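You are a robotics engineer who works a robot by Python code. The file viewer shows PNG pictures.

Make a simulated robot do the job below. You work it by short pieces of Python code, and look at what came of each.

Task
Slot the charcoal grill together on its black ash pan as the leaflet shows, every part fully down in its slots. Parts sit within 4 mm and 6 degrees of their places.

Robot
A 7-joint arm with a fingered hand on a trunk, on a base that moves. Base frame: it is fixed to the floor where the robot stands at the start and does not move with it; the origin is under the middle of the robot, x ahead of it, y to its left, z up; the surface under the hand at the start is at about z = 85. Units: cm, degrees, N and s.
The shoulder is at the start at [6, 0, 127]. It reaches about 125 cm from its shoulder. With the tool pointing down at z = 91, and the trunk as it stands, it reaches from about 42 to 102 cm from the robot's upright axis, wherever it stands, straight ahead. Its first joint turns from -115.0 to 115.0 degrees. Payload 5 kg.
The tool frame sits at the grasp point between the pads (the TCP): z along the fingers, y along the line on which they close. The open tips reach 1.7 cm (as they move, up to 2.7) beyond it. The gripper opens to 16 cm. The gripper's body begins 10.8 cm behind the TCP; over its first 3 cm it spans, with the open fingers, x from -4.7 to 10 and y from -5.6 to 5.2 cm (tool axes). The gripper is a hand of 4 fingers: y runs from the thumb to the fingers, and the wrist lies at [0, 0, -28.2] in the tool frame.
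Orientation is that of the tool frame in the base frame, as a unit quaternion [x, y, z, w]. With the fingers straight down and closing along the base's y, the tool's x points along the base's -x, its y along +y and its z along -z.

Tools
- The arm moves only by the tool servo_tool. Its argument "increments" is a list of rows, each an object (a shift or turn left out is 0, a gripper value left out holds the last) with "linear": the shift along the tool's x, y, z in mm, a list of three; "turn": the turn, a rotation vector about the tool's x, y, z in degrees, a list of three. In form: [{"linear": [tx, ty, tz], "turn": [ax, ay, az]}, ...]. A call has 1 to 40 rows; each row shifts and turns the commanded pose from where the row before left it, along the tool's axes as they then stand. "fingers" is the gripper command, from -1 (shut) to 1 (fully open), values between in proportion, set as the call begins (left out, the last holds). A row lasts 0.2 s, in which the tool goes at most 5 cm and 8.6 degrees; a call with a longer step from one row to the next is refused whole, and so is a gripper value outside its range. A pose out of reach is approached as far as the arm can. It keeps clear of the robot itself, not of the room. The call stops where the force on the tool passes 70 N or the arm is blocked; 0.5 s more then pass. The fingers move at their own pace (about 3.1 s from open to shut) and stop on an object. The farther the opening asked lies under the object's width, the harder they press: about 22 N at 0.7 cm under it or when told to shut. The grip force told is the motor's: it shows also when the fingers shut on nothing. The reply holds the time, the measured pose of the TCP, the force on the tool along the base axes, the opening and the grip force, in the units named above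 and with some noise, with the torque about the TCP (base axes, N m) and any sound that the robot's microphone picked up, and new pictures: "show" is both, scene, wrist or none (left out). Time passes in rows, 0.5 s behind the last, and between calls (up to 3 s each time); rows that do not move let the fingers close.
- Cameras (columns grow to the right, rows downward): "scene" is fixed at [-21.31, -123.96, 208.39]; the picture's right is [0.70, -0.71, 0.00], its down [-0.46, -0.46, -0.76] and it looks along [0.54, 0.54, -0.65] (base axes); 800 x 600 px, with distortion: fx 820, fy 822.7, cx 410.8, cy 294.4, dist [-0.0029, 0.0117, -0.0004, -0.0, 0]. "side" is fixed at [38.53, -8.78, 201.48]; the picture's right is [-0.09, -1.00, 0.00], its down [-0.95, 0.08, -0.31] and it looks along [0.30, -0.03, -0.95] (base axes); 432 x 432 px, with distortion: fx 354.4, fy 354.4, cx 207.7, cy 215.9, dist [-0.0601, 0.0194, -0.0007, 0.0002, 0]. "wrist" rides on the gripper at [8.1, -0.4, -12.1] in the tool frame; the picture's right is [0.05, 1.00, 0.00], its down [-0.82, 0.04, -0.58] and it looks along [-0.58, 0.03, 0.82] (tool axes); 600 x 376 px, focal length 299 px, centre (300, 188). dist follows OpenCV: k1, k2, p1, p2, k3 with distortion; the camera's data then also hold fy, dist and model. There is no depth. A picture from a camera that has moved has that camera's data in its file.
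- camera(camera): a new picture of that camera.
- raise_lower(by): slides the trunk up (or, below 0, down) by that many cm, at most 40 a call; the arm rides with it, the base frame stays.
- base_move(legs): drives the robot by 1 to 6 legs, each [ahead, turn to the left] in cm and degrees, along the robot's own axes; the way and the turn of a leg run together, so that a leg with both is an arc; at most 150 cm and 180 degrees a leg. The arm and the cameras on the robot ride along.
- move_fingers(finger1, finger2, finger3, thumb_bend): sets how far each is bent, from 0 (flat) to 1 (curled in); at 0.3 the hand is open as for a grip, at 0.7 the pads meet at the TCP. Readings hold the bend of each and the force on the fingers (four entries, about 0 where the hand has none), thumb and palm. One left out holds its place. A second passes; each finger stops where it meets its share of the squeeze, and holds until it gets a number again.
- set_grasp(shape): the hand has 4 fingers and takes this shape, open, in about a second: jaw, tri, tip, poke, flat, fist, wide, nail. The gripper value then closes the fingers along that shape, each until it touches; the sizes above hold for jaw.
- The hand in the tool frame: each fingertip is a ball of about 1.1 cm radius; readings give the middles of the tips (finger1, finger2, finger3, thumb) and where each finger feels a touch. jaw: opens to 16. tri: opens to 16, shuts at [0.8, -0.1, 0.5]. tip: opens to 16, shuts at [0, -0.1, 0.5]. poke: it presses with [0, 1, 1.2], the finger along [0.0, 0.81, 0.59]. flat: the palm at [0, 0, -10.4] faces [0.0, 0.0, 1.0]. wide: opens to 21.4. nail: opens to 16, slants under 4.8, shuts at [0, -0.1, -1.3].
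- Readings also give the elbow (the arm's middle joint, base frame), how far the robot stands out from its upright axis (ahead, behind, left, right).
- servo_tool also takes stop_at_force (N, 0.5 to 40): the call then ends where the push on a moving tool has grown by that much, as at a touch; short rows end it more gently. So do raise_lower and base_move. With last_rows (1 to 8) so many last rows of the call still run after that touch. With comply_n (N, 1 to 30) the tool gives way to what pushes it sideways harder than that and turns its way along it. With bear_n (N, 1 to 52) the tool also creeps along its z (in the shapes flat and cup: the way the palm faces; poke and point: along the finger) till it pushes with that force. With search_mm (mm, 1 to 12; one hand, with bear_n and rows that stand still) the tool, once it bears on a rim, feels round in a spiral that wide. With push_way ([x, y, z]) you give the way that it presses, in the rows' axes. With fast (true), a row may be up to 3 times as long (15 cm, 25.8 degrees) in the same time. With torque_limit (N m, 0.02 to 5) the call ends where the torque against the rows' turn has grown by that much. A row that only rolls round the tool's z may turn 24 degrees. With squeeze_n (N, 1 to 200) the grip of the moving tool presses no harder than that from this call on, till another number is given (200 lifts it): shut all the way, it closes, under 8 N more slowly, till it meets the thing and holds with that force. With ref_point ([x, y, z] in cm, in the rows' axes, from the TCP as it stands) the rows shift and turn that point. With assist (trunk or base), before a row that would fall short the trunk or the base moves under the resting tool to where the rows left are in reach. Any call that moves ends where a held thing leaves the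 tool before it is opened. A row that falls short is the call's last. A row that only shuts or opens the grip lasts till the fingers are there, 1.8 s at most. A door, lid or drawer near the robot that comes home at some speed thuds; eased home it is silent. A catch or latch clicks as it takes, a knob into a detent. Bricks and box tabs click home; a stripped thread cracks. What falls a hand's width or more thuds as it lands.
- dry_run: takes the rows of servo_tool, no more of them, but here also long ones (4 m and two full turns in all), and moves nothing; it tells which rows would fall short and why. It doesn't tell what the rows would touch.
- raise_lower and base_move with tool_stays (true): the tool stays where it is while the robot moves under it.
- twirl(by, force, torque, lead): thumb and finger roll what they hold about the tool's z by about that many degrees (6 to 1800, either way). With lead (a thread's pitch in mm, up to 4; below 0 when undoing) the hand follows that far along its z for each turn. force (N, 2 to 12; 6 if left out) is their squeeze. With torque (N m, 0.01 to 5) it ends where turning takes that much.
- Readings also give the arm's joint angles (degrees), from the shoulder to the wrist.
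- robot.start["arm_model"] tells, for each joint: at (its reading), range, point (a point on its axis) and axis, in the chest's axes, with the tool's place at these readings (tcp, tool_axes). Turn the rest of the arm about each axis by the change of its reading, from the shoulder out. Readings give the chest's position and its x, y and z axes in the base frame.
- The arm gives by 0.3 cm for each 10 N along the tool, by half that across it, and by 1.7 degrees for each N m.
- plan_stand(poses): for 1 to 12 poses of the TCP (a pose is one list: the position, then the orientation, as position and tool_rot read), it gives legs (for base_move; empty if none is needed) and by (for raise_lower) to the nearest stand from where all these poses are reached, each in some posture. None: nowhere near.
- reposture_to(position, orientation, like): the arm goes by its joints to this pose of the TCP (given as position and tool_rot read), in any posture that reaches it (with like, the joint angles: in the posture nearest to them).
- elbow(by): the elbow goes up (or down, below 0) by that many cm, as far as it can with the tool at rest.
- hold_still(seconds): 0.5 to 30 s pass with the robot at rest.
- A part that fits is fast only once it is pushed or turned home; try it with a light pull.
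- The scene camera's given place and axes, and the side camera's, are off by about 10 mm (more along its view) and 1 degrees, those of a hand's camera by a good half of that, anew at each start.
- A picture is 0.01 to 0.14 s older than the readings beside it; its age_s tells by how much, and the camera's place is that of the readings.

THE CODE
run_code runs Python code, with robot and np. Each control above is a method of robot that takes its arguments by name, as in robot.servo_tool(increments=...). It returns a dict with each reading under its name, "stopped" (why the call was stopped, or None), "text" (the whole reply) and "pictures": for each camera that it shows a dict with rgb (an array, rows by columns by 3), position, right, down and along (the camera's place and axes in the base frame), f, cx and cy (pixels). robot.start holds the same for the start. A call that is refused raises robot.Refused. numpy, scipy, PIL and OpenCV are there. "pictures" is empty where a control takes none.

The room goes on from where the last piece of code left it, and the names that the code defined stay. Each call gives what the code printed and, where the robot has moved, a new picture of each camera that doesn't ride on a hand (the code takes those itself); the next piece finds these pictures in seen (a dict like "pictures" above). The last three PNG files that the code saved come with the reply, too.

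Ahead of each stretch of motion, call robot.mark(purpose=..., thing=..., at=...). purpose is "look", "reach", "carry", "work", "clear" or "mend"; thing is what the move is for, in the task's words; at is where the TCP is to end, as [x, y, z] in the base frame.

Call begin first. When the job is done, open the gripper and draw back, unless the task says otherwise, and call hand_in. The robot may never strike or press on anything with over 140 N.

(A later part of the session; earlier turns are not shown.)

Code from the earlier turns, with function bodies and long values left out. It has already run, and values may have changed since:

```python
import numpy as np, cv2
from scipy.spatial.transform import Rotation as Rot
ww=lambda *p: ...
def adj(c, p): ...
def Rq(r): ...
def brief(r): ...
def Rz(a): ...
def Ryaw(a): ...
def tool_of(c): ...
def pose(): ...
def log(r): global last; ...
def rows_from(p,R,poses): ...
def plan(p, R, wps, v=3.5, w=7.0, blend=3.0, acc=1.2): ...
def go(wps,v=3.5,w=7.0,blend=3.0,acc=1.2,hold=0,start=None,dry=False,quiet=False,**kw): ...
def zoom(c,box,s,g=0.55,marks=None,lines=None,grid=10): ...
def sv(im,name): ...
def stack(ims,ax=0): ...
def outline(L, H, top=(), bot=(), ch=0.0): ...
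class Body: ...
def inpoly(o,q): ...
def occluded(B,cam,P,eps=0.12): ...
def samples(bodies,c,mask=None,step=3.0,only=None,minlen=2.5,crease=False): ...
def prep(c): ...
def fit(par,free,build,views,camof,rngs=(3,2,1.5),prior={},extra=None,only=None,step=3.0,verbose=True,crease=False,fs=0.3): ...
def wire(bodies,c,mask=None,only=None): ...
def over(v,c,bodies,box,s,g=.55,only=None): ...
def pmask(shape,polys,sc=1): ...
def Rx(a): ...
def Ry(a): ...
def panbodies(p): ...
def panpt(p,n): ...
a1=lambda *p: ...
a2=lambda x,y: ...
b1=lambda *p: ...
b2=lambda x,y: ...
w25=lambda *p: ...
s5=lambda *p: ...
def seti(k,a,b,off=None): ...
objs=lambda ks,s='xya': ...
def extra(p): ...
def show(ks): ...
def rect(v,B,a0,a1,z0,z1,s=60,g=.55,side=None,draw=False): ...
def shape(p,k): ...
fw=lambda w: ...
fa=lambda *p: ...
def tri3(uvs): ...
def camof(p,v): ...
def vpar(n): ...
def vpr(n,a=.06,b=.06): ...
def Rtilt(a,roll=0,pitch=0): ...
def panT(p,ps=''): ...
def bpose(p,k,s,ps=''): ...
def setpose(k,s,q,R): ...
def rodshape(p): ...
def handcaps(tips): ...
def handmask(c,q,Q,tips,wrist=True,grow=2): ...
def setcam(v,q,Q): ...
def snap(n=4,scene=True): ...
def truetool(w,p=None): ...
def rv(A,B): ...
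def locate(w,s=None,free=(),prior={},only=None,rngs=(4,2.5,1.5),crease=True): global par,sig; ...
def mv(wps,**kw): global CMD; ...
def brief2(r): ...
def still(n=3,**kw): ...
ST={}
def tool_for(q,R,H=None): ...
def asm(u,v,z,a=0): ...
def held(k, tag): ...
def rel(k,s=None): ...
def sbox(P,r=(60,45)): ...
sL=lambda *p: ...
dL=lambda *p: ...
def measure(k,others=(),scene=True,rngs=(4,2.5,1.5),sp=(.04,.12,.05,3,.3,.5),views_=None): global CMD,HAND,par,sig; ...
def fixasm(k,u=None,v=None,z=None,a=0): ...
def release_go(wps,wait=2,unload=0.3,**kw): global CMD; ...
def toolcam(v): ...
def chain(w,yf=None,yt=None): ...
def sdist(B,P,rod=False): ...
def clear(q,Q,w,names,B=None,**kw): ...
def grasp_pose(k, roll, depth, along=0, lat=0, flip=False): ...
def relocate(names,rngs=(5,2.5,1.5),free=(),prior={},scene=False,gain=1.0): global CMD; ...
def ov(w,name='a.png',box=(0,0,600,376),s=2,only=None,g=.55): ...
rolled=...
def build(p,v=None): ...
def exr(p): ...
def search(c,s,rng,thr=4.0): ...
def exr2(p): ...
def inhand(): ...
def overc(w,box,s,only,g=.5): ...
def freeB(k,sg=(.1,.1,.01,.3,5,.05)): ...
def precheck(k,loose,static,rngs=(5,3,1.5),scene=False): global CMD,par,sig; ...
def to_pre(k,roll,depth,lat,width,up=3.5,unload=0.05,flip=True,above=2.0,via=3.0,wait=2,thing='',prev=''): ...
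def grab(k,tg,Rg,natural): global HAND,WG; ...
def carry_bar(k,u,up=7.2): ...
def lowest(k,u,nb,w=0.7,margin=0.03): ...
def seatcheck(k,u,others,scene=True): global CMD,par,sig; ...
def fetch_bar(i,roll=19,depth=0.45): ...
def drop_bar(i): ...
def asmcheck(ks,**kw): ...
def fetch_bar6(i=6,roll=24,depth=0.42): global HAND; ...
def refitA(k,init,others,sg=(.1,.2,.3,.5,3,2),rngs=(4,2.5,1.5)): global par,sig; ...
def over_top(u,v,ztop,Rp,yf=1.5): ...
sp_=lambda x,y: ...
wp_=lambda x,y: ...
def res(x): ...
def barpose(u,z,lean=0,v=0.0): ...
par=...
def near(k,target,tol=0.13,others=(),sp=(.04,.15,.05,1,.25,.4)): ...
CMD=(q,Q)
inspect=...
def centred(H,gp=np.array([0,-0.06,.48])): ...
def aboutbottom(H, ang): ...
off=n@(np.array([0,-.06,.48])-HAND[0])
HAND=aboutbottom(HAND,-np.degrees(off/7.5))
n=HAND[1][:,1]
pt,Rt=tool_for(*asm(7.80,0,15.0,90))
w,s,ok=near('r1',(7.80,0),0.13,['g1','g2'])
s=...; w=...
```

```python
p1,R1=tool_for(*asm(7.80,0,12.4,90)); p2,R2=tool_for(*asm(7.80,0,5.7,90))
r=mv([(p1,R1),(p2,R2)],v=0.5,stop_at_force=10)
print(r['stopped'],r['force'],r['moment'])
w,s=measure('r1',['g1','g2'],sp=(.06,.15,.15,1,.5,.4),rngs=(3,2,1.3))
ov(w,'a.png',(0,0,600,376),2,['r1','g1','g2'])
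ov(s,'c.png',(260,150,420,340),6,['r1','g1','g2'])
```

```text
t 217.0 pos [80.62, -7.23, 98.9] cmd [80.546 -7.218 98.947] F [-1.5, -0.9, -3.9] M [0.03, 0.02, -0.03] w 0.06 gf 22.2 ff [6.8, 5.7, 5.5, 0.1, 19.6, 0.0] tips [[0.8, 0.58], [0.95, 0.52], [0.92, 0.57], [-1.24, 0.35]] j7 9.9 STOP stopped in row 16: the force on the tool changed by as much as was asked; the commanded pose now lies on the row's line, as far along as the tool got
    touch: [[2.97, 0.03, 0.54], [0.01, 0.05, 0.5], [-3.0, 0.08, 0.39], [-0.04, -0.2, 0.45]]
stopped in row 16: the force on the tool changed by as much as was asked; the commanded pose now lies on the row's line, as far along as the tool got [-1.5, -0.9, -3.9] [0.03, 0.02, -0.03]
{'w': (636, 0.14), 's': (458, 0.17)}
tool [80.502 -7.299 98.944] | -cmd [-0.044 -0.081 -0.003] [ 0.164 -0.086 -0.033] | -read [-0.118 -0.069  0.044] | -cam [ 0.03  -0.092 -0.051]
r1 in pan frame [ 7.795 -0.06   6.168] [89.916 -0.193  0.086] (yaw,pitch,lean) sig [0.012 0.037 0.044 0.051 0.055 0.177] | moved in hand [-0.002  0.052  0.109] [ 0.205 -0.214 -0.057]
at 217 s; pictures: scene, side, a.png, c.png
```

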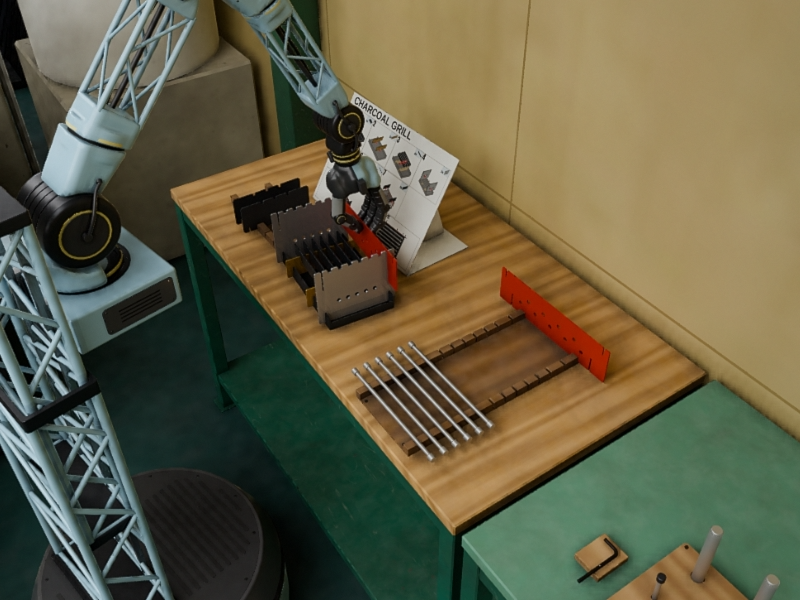

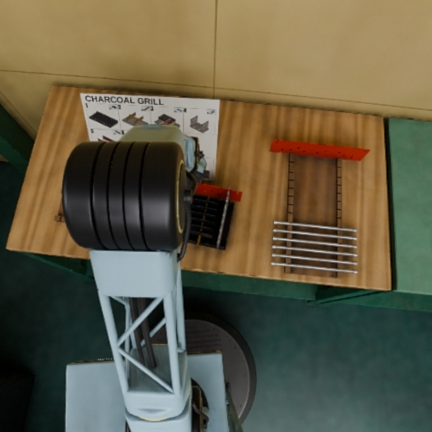

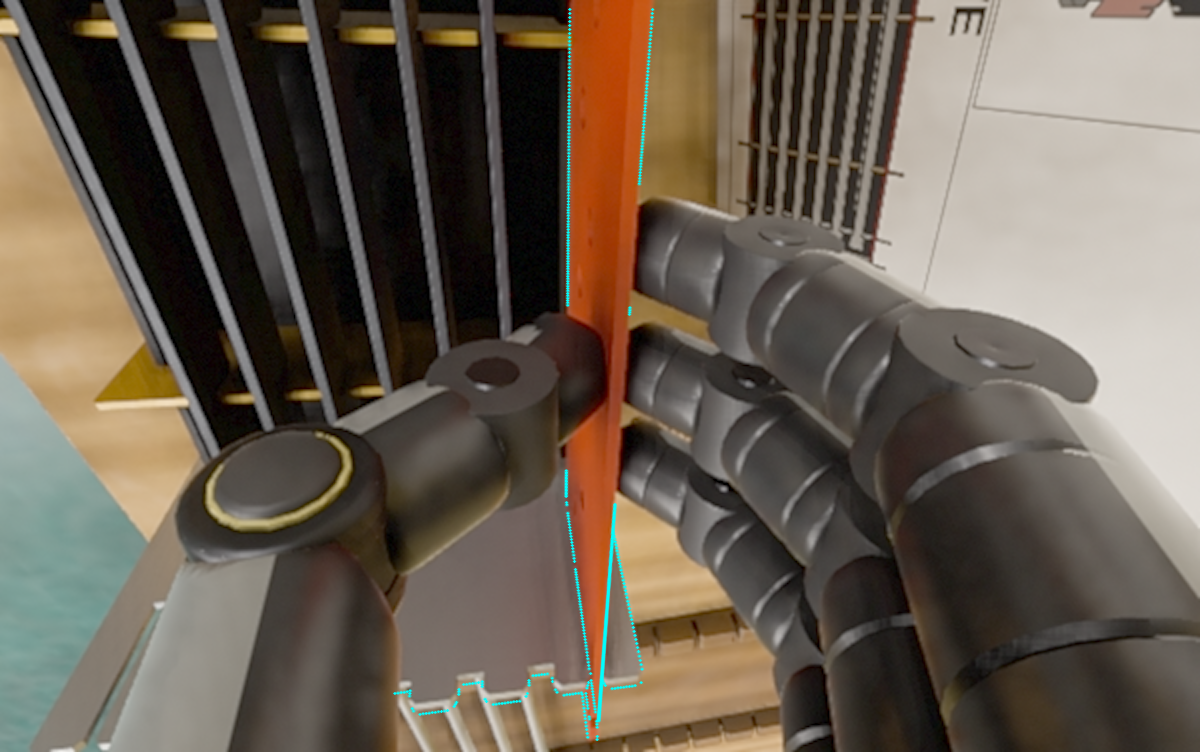

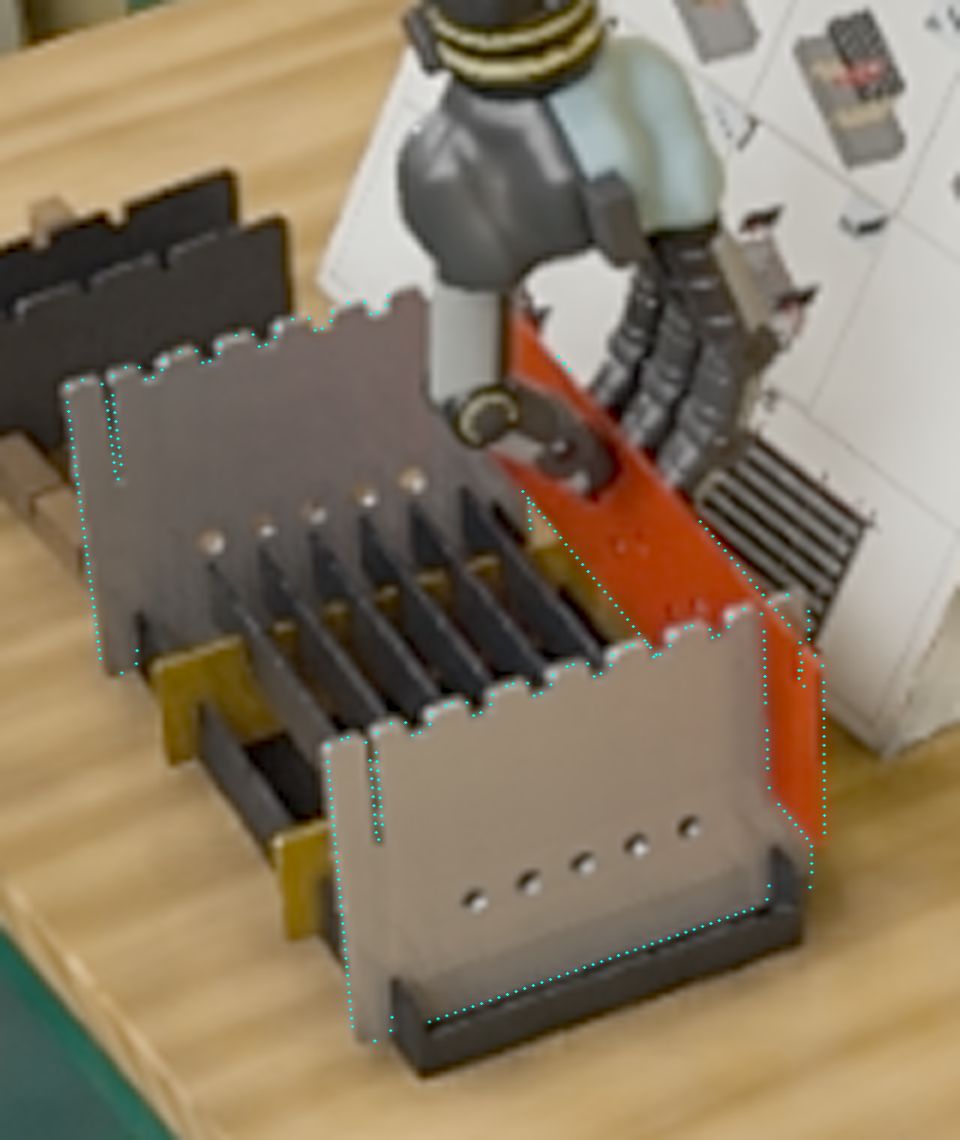

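```python
ZR=6.1
fixasm('r1',7.81,0,ZR,90)
p0,R0_=CMD
setpose('r2','B',*bpose(par,'r2',''))
tg,Rg=grasp_pose('r2',9,1.2,lat=0,flip=True)
print(tg,clear(tg,Rg,1.6,['r2']))
robot.mark(purpose='clear',thing='first red side plate',at=[float(x) for x in p0+[0,0,4.5]])
wps=[(p0+[0,0,4.5],R0_)]
r=release_go(wps,wait=4,unload=-0.03,fingers=fw(1.6),v=1.5)
robot.mark(purpose='reach',thing='second red side plate',at=[float(x) for x in tg])
pm=np.r_[(CMD[0][:2]*0.35+tg[:2]*0.65),CMD[0][2]]
r=mv([(pm,Rg),(tg+[0,0,3.2],Rg)],v=3.5,blend=5)
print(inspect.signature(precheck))
out=precheck('r2',['r2'],['K1','K2'] if False else [],scene=True) if False else None
```

```text
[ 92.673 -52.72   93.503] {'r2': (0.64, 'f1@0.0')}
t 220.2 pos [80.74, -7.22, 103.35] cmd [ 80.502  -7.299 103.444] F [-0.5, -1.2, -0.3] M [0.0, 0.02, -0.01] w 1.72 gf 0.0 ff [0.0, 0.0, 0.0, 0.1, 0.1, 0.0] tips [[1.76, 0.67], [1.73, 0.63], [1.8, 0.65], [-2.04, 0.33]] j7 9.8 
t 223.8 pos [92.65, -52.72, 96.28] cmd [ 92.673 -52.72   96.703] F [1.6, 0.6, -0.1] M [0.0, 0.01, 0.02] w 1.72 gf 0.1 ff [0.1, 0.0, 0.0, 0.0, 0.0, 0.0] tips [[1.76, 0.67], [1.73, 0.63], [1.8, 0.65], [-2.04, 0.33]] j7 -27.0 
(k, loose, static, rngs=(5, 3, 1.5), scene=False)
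at 224 s; pictures: scene, side
```

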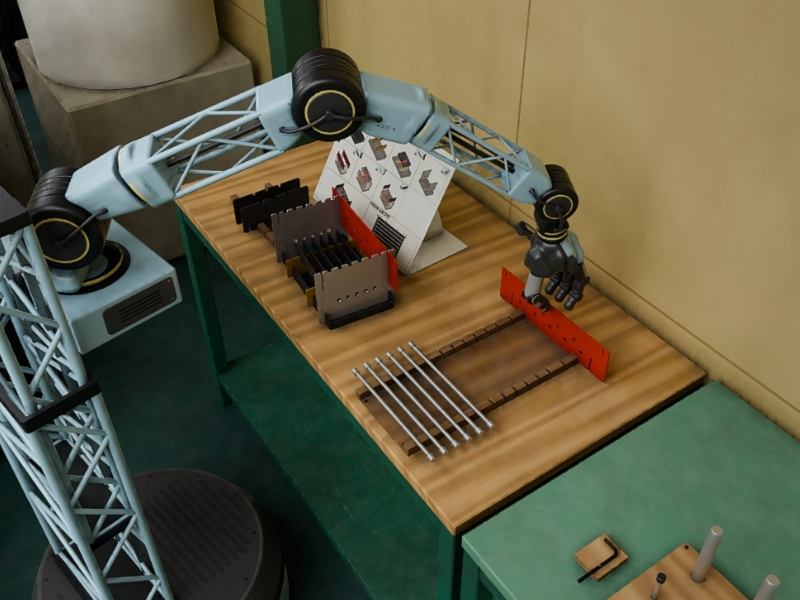

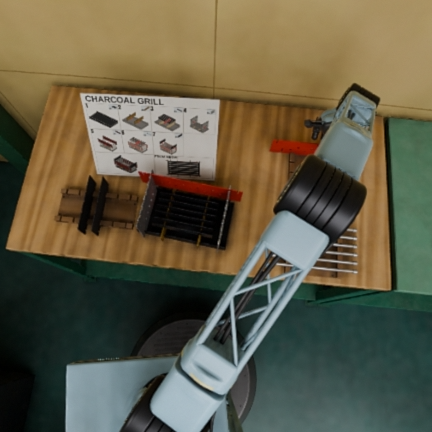

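```python
B=build(par)
print(type(B), [b.name if hasattr(b,'name') else b for b in B])
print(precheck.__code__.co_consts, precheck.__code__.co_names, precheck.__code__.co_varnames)
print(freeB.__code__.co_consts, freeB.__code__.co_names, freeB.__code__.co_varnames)
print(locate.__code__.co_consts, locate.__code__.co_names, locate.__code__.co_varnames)
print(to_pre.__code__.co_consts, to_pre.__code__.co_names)
```

```text
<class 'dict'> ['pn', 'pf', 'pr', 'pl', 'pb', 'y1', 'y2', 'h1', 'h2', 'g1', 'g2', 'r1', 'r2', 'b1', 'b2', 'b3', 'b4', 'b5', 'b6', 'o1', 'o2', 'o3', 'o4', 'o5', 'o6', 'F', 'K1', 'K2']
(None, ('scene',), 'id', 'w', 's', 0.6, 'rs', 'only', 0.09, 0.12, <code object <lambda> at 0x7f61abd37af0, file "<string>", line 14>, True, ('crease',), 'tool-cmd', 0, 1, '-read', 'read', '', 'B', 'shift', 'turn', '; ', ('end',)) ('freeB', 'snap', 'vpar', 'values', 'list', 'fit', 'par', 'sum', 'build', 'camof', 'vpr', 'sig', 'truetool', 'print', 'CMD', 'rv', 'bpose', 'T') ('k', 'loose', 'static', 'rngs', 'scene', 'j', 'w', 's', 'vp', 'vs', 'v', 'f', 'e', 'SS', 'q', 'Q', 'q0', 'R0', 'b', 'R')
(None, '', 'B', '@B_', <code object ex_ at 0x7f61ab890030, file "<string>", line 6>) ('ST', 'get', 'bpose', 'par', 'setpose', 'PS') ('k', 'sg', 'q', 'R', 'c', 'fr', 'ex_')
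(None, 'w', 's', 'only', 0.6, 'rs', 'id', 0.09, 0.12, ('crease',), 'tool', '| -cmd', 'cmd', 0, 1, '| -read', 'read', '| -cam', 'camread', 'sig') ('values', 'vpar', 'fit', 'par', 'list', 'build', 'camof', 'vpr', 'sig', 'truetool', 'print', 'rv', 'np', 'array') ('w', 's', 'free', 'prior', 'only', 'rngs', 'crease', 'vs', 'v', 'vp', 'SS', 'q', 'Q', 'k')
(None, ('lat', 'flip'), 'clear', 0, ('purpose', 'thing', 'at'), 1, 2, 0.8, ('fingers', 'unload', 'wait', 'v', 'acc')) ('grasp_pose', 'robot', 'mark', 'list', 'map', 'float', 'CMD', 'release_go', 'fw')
at 224 s; pictures: none, as the robot has not moved
```

```python
w,s=precheck('r2',['r2'],['K1','K2'],scene=True)
ov(w,'a.png',(0,0,600,376),2,['r2','K1','K2'])
ov(s,'c.png',(470,240,630,400),6,['r2','K1','K2'])
```

```text
{'w': (323, 0.17), 's': (114, 0.3)}
tool-cmd [-0.121 -0.033  0.056] [ 0.021  0.623 -0.283] -read [-0.098 -0.034  0.479]
r2 shift [ 0.014 -0.208 -0.003] turn [-1.517 -0.017  0.09 ]; 
Traceback (most recent call last):
  File "code87", line 1, in <module>
    w,s=precheck('r2',['r2'],['K1','K2'],scene=True)
    ^^^
ValueError: too many values to unpack (expected 2)
at 224 s; pictures: none, as the robot has not moved
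```

```python
setpose('r2','B',*bpose(par,'r2',''))
w=precheck('r2',['r2'],['K1','K2'],scene=False)
print(type(w), w.keys() if isinstance(w,dict) else len(w))
ov(w,'a.png',(0,0,600,376),2,['r2','K1','K2'])
ov(w,'b.png',(220,220,400,376),6,['r2','K1','K2'])
```

```text
{'w': (326, 0.17)}
tool-cmd [-0.085 -0.018 -0.066] [-0.059 -0.08  -0.018] -read [-0.183 -0.051  0.413]
r2 shift [ 0.016 -0.14  -0.005] turn [-1.666 -0.022  0.093]; 
<class 'dict'> dict_keys(['position', 'right', 'down', 'along', 'f', 'cx', 'cy', 'age_s', 'rgb', 'f32', 'cam', 'id', 'state', 'st', 'read', 'camread', 'cmd', 'tips', 'mask', 'only', 'pre'])
at 224 s; pictures: a.png, b.png
```

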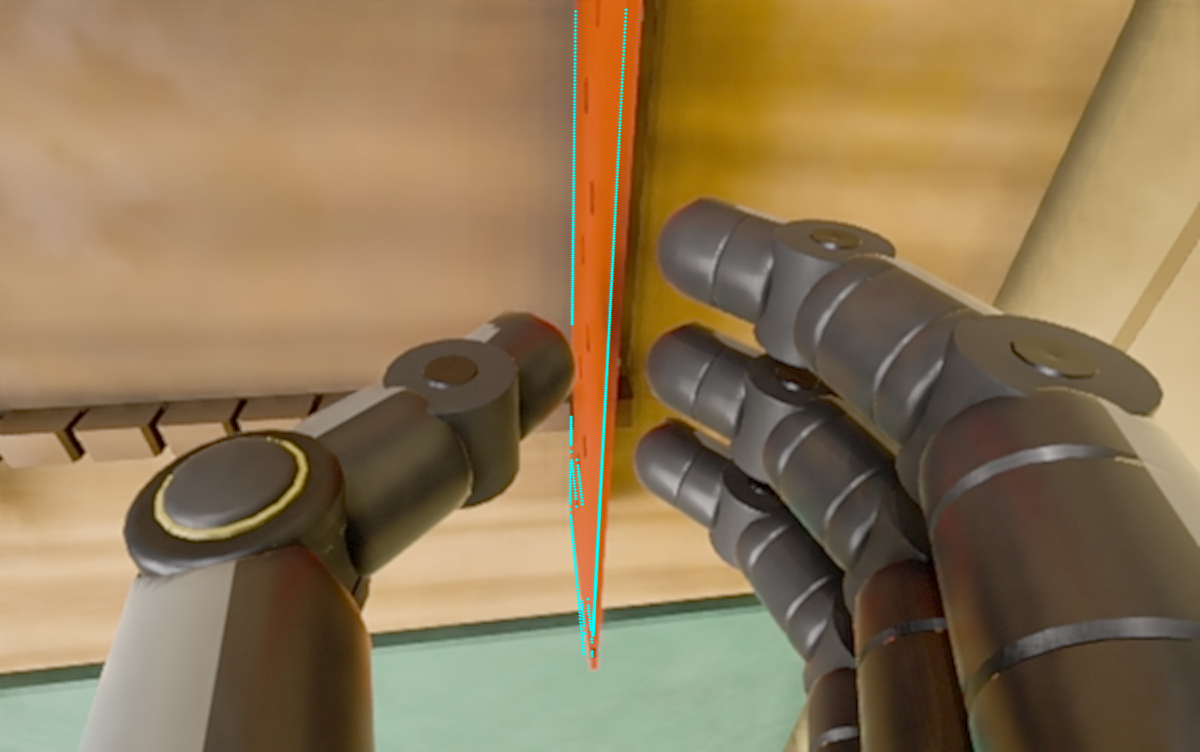

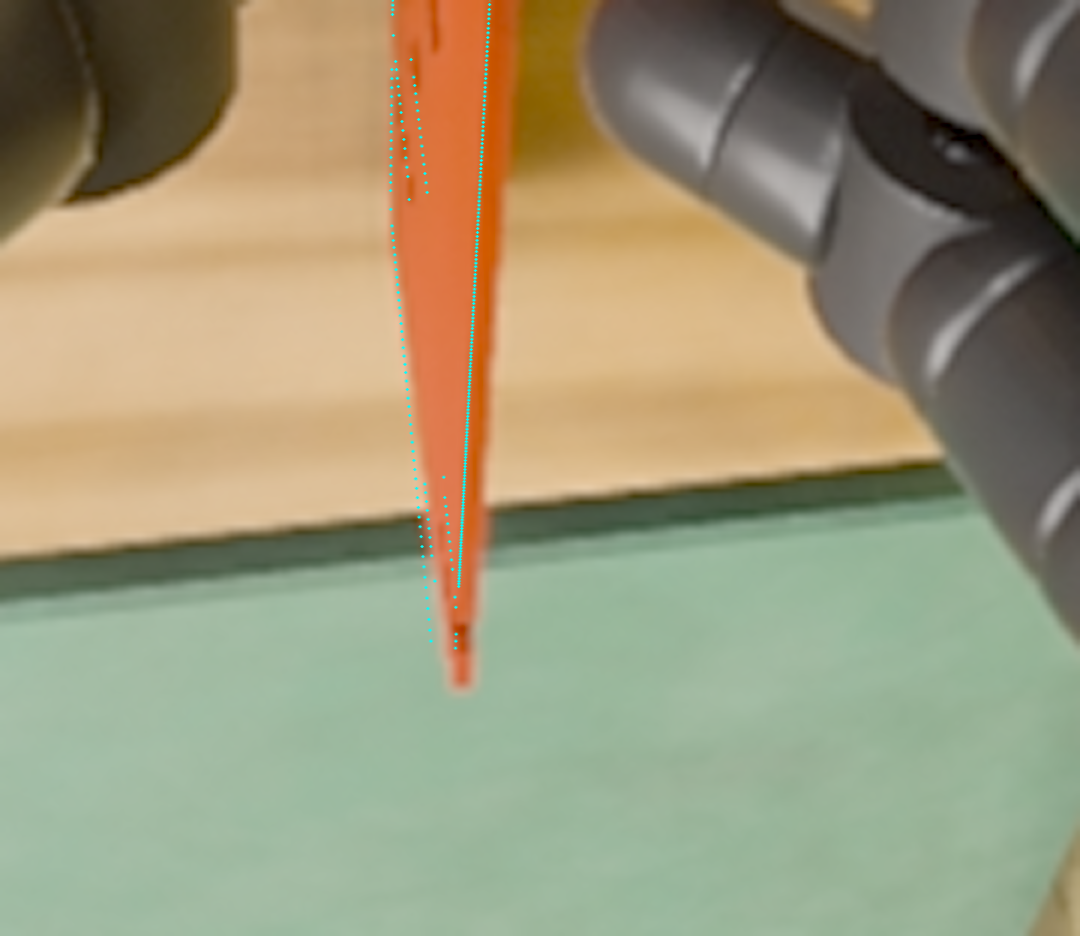

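```python
setpose('r2','B',*bpose(par,'r2',''))
CMD=(np.array([92.66,-52.72,96.45]),CMD[1])
w,s=snap()
print(w['read'][0],w['camread'][0],w['cmd'][0])
ov(w,'b.png',(220,220,400,376),6,['r2','K1','K2'])
ov(w,'a.png',(0,0,600,376),2,['r2','K1','K2'])
ov(s,'c.png',(470,220,630,400),6,['r2','K1','K2'])
```

```text
[ 92.65 -52.72  96.28] [ 92.653 -52.594  96.473] [ 92.66 -52.72  96.45]
at 224 s; pictures: b.png, a.png, c.png
```

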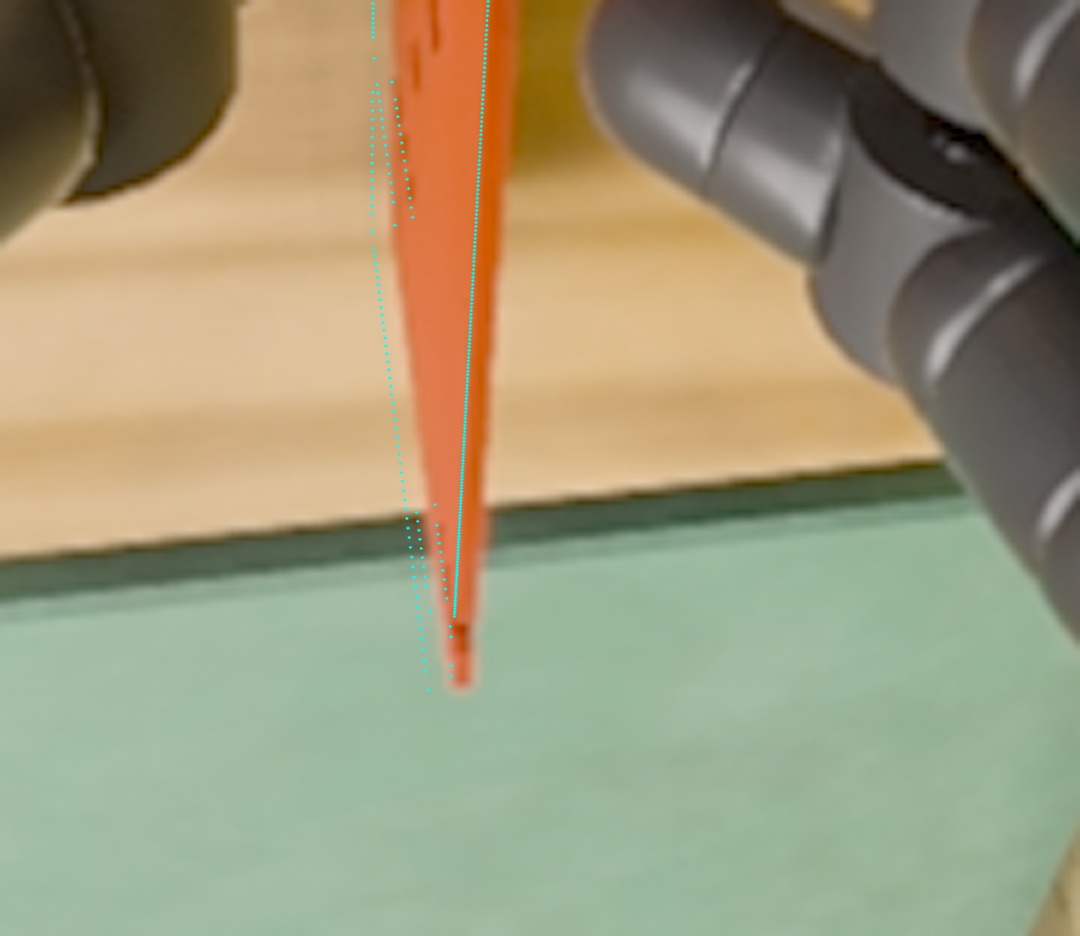

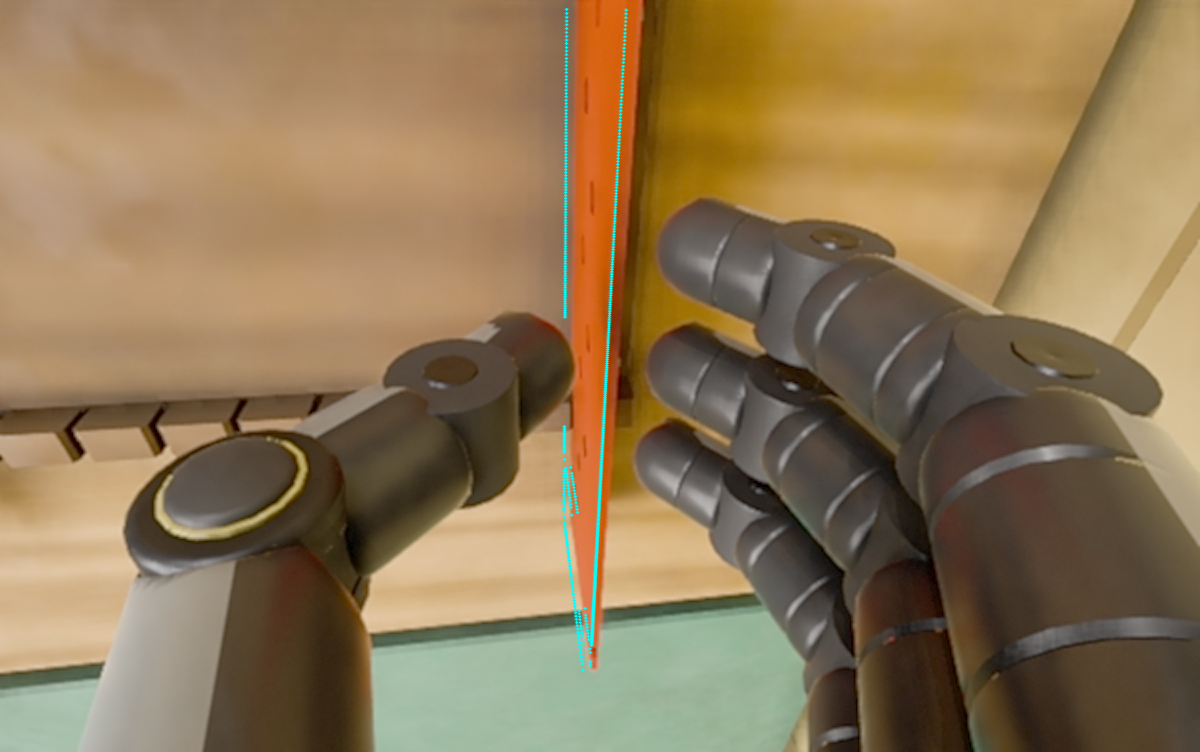

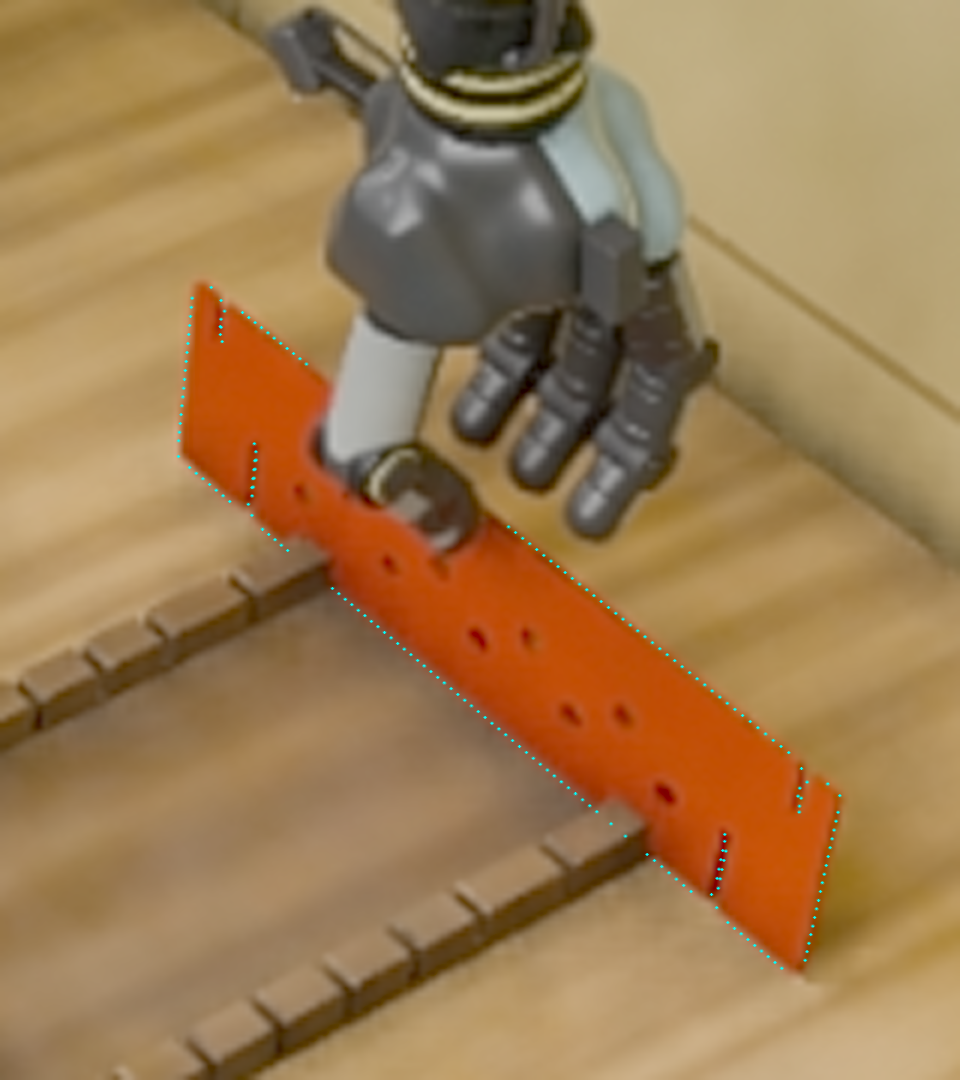

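```python
q0,R0=bpose(par,'r2',''); setpose('r2','B',q0-0.17*R0[:,1],R0)
CMD=(CMD[0]+0.25*R0[:,1],CMD[1])
w=precheck('r2',['r2'],['K1','K2'],rngs=(3,2,1.3),scene=False)
ov(w,'b.png',(220,220,400,376),6,['r2','K1','K2'])
ov(w,'a.png',(0,0,600,376),2,['r2','K1','K2'])
print(CMD[0],bpose(par,'r2','B'))
```

```text
{'w': (455, 0.17)}
tool-cmd [ 0.045 -0.047  0.022] [-0.016 -0.039  0.014] -read [-0.191  0.     0.192]
r2 shift [ 0.01  -0.106 -0.001] turn [ 0.218 -0.041  0.033]; 
[ 92.459 -52.72   96.472] (array([ 92.857, -52.745,  85.769]), array([[ 0.187, -0.982,  0.004],
       [ 0.982,  0.187, -0.001],
       [ 0.001,  0.004,  1.   ]]))
at 224 s; pictures: b.png, a.png
```

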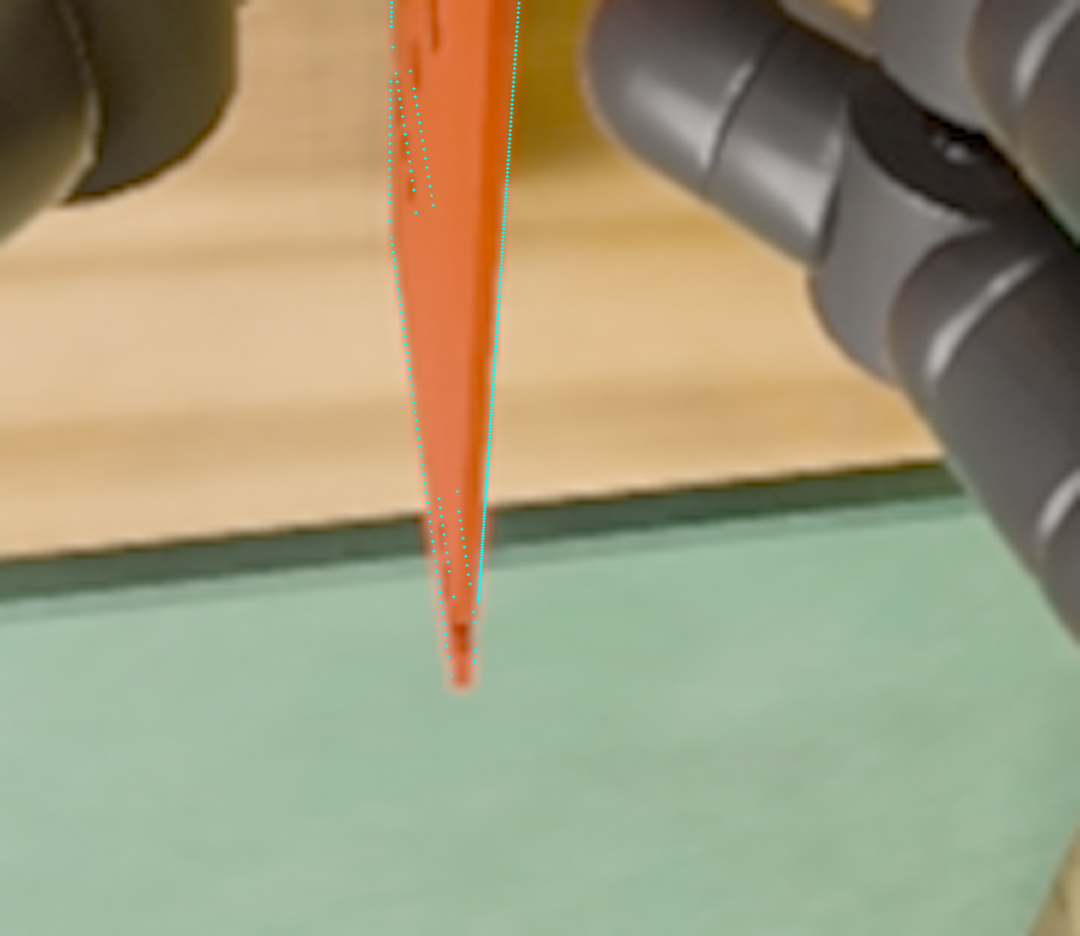

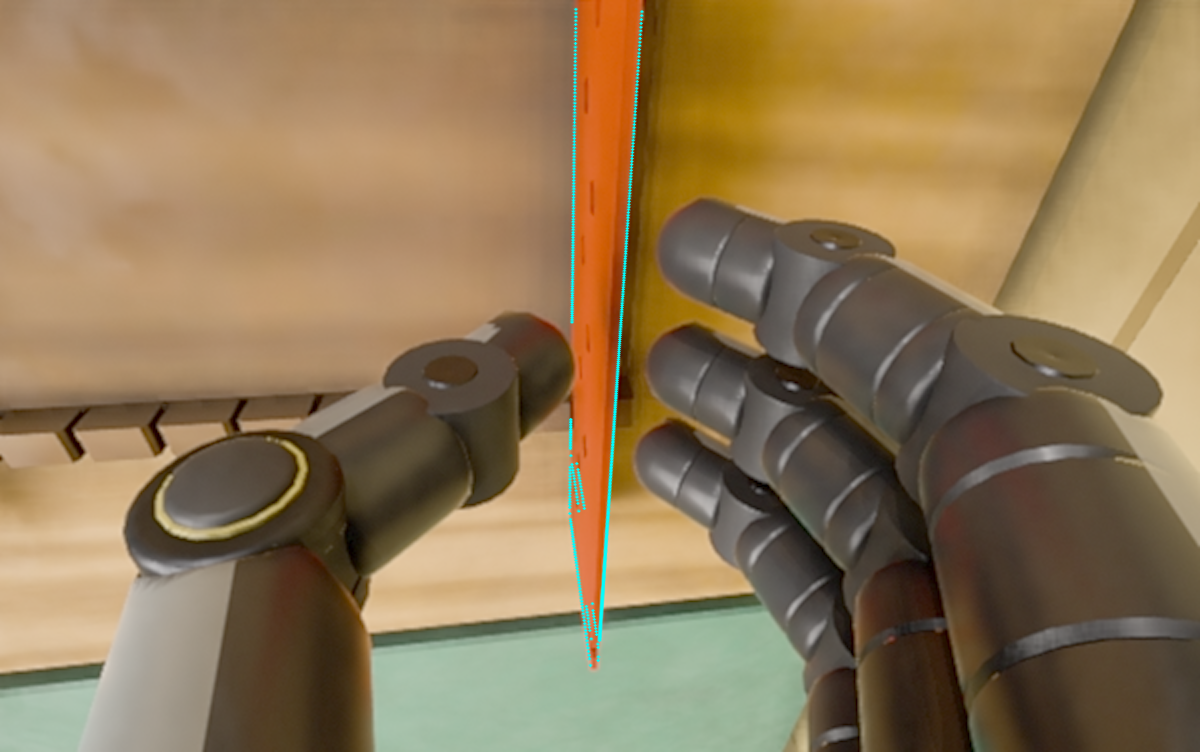

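```python
tg,Rg=grasp_pose('r2',9,1.15,lat=0,flip=True)
r=mv([(np.r_[tg[:2],tg[2]+1.8],Rg),(tg,Rg)],v=1.0,stop_at_force=3)
assert not r['stopped']
r=still(2,fingers=-1)
q0,R0=bpose(par,'r2',ST['r2']); HAND=centred(rolled((CMD[1].T@(q0-CMD[0]),CMD[1].T@R0),8.8))
assert r['gripper_force']>15
robot.mark(purpose='carry',thing='second red side plate',at=[float(x) for x in tool_for(*asm(-7.82,0,6.1,90))[0]])
p0,R0_=CMD
r=mv([(p0+[0,0,2.6],R0_)],v=0.7,stop_at_force=14)
assert not r['stopped'] and r['force'][2]<-4
pt,Rt=tool_for(*asm(-7.82,0,15.9,90)); pm,Rmm=tool_for(*asm(17,-33,18.0,93))
wps=[(p0+[0,0,11],R0_),(pm,Rmm),(pt+[0,0,1.5],Rt),(pt,Rt)]
d=mv(wps,v=3.0,acc=.9,blend=4,dry=True); print(d['text'][:200])
assert 'every row' in d['text']
r=mv(wps,v=3.0,acc=0.9,blend=4)
w,s=measure('r2',['g1','g2','r1'])
print(inhand())
ov(w,'a.png',(0,0,600,376),2,['r2','r1','g1','g2'])
ov(w,'b.png',(220,250,380,376),7,['r2','g1','g2'])
ov(s,'c.png',(240,150,420,340),6,['r2','r1','g1','g2'])
```

```text
t 225.4 pos [92.98, -52.71, 93.51] cmd [ 92.809 -52.742  93.551] F [0.6, 1.1, 0.2] M [0.03, -0.02, -0.01] w 1.72 gf 0.1 ff [0.1, 0.0, 0.1, 0.0, 0.0, 0.0] tips [[1.76, 0.67], [1.73, 0.63], [1.8, 0.65], [-2.04, 0.33]] j7 -27.8 
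t 227.5 pos [93.02, -52.66, 93.47] cmd [ 92.809 -52.742  93.551] F [-0.04, 0.05, 0.13] M [0.0, 0.02, 0.0] w 0.31 gf 22.1 ff [6.1, 5.4, 4.8, 0.0, 16.2, 0.0] tips [[0.79, 0.64], [0.82, 0.46], [0.75, 0.55], [-1.29, 0.23]] j7 -27.7 
    touch: [[3.01, 0.03, 0.52], [0.0, -0.02, 0.34], [-2.95, 0.04, 0.3], [0.06, -0.33, 0.41]]
t 229.1 pos [93.05, -52.51, 96.24] cmd [ 92.809 -52.742  96.151] F [-0.4, 0.2, -7.2] M [0.03, 0.0, 0.05] w 0.27 gf 22.6 ff [5.8, 4.9, 5.2, 0.1, 15.9, 0.0] tips [[0.67, 0.51], [0.82, 0.46], [0.93, 0.53], [-1.29, 0.23]] j7 -27.6 
    touch: [[3.07, -0.13, 0.53], [0.0, 0.09, 0.35], [-2.98, 0.02, 0.43], [0.06, -0.28, 0.43]]
every row is in reach
fingertips at the last pose, as now bent (base frame): [[67.1, -0.1, 108.2], [66.3, -3.0, 108.3], [65.6, -5.9, 108.3], [64.3, -2.4, 108.2]]
t 235.3 pos [65.57, -2.7, 108.73] cmd [ 65.505  -2.743 108.728] F [0.1, 1.1, -5.9] M [-0.03, 0.0, 0.0] w 0.25 gf 22.0 ff [5.7, 4.9, 5.3, 0.0, 15.9, 0.0] tips [[0.67, 0.51], [0.82, 0.46], [0.93, 0.53], [-1.29, 0.23]] j7 19.5 
    touch: [[3.03, -0.09, 0.53], [-0.03, 0.04, 0.39], [-3.16, 0.08, 0.47], [-0.04, -0.31, 0.4]]
{'w': (683, 0.29), 's': (613, 0.19)}
tool [ 65.583  -2.706 108.75 ] | -cmd [0.078 0.037 0.021] [ 0.119 -0.206  0.432] | -read [ 0.013 -0.006  0.02 ] | -cam [ 0.051 -0.097  0.026]
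r2 in pan frame [-7.91   0.028 16.05 ] [90.043  1.307  1.309] (yaw,pitch,lean) sig [0.016 0.042 0.034 0.049 0.064 0.142] | moved in hand [-0.055  0.179  0.124] [ 1.476  1.475 -0.403]
10.3
at 235 s; pictures: scene, side, a.png, b.png, c.png
```

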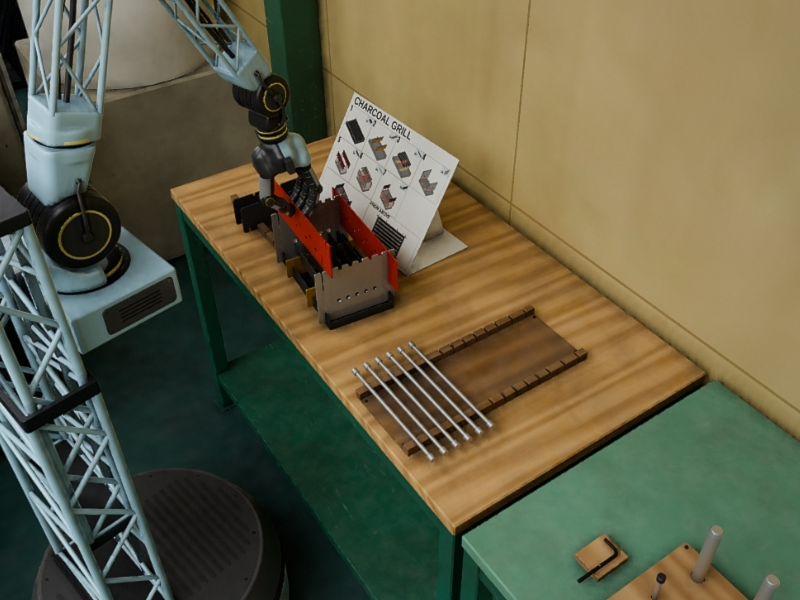

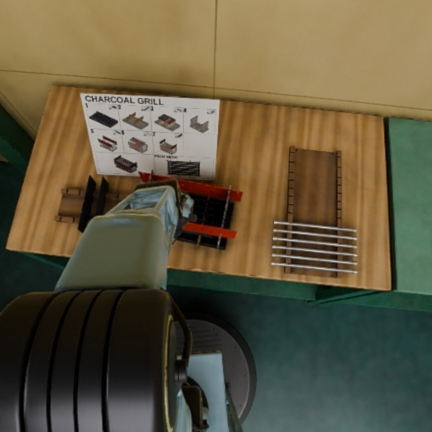

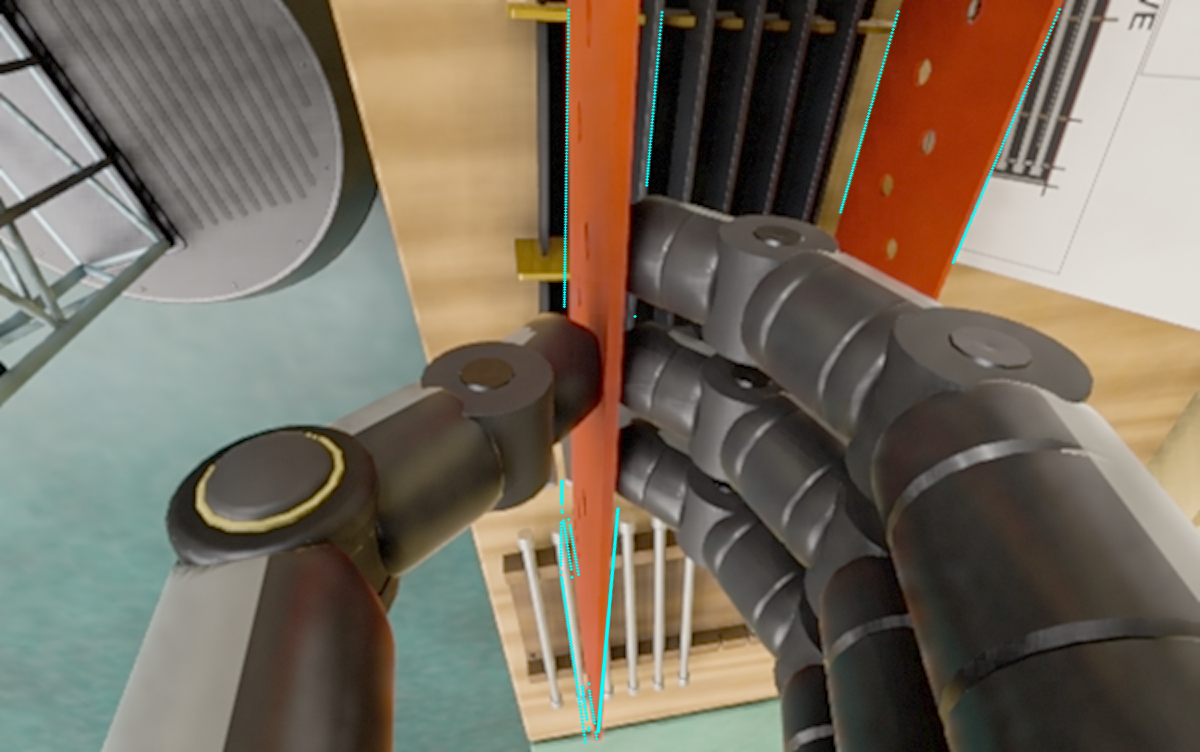

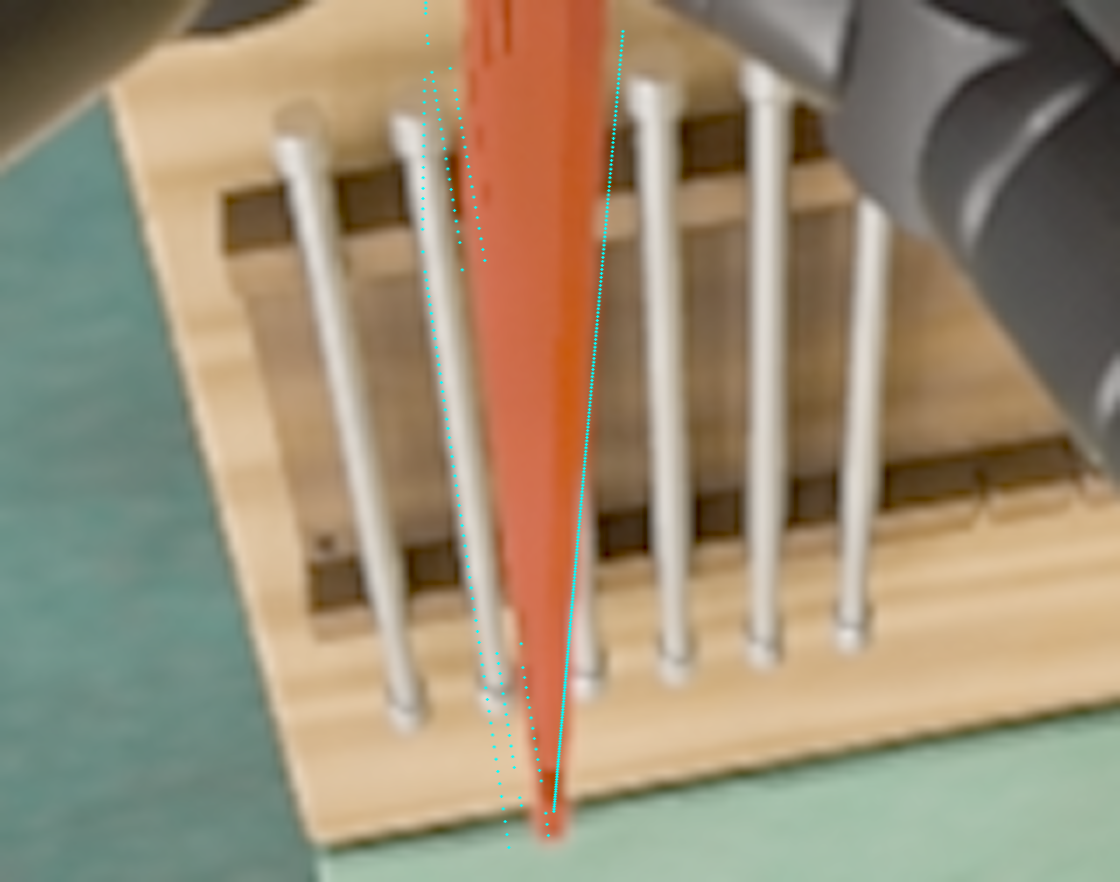

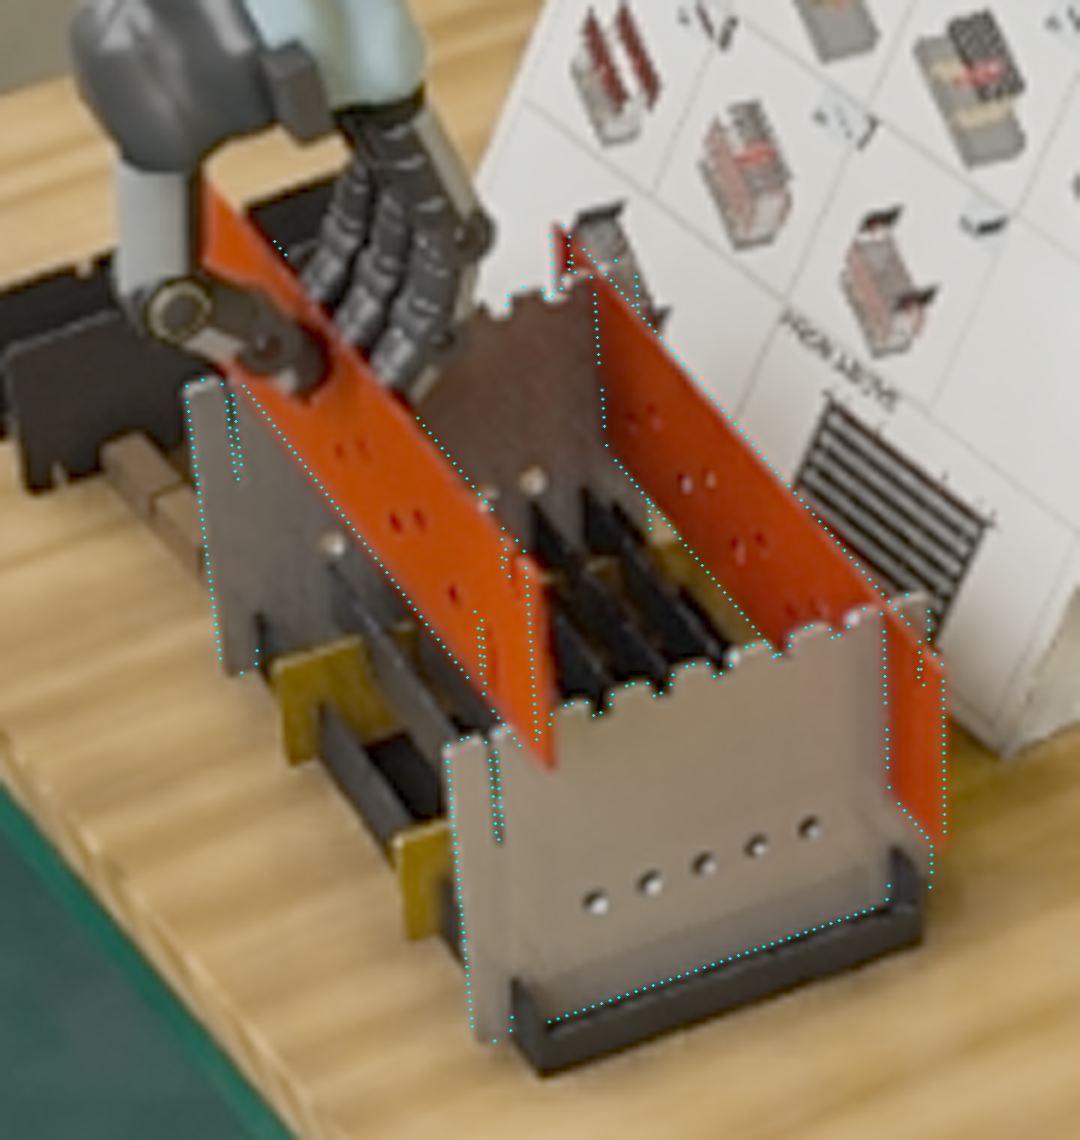

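```python
def remeasure(k,u,v,z,yaw,pitch,lean,others,views_,sp=(.08,.15,.08,3,.8,.8),rngs=(3,2,1.3)):
    global HAND
    q,R=asm(u,v,z,0); R=R@Rot.from_euler('ZYX',[yaw,pitch,lean],degrees=True).as_matrix()
    HAND=(CMD[1].T@(q-CMD[0]),CMD[1].T@R); held(k,ST[k])
    return measure(k,others,views_=views_,sp=sp,rngs=rngs)
w,s=remeasure('r2',-7.75,0.0,15.9,91.4,0,-0.5,['g1','g2','r1'],(w,s))
print(inhand())
ov(w,'a.png',(0,0,600,376),2,['r2','r1','g1','g2'])
ov(w,'b.png',(220,250,380,376),7,['r2','g1','g2'])
ov(s,'c.png',(240,150,420,340),6,['r2','r1','g1','g2'])
```

```text
{'w': (692, 0.15), 's': (616, 0.16)}
tool [ 65.562  -2.678 108.735] | -cmd [0.057 0.065 0.007] [ 0.126 -0.289  0.391] | -read [-0.008  0.022  0.005] | -cam [ 0.03  -0.068  0.011]
r2 in pan frame [-7.761 -0.06  15.75 ] [91.725 -0.865 -0.712] (yaw,pitch,lean) sig [0.017 0.038 0.039 0.045 0.058 0.15 ] | moved in hand [-0.088 -0.003 -0.134] [-0.131 -0.84   0.356]
8.3
at 235 s; pictures: a.png, b.png, c.png
```

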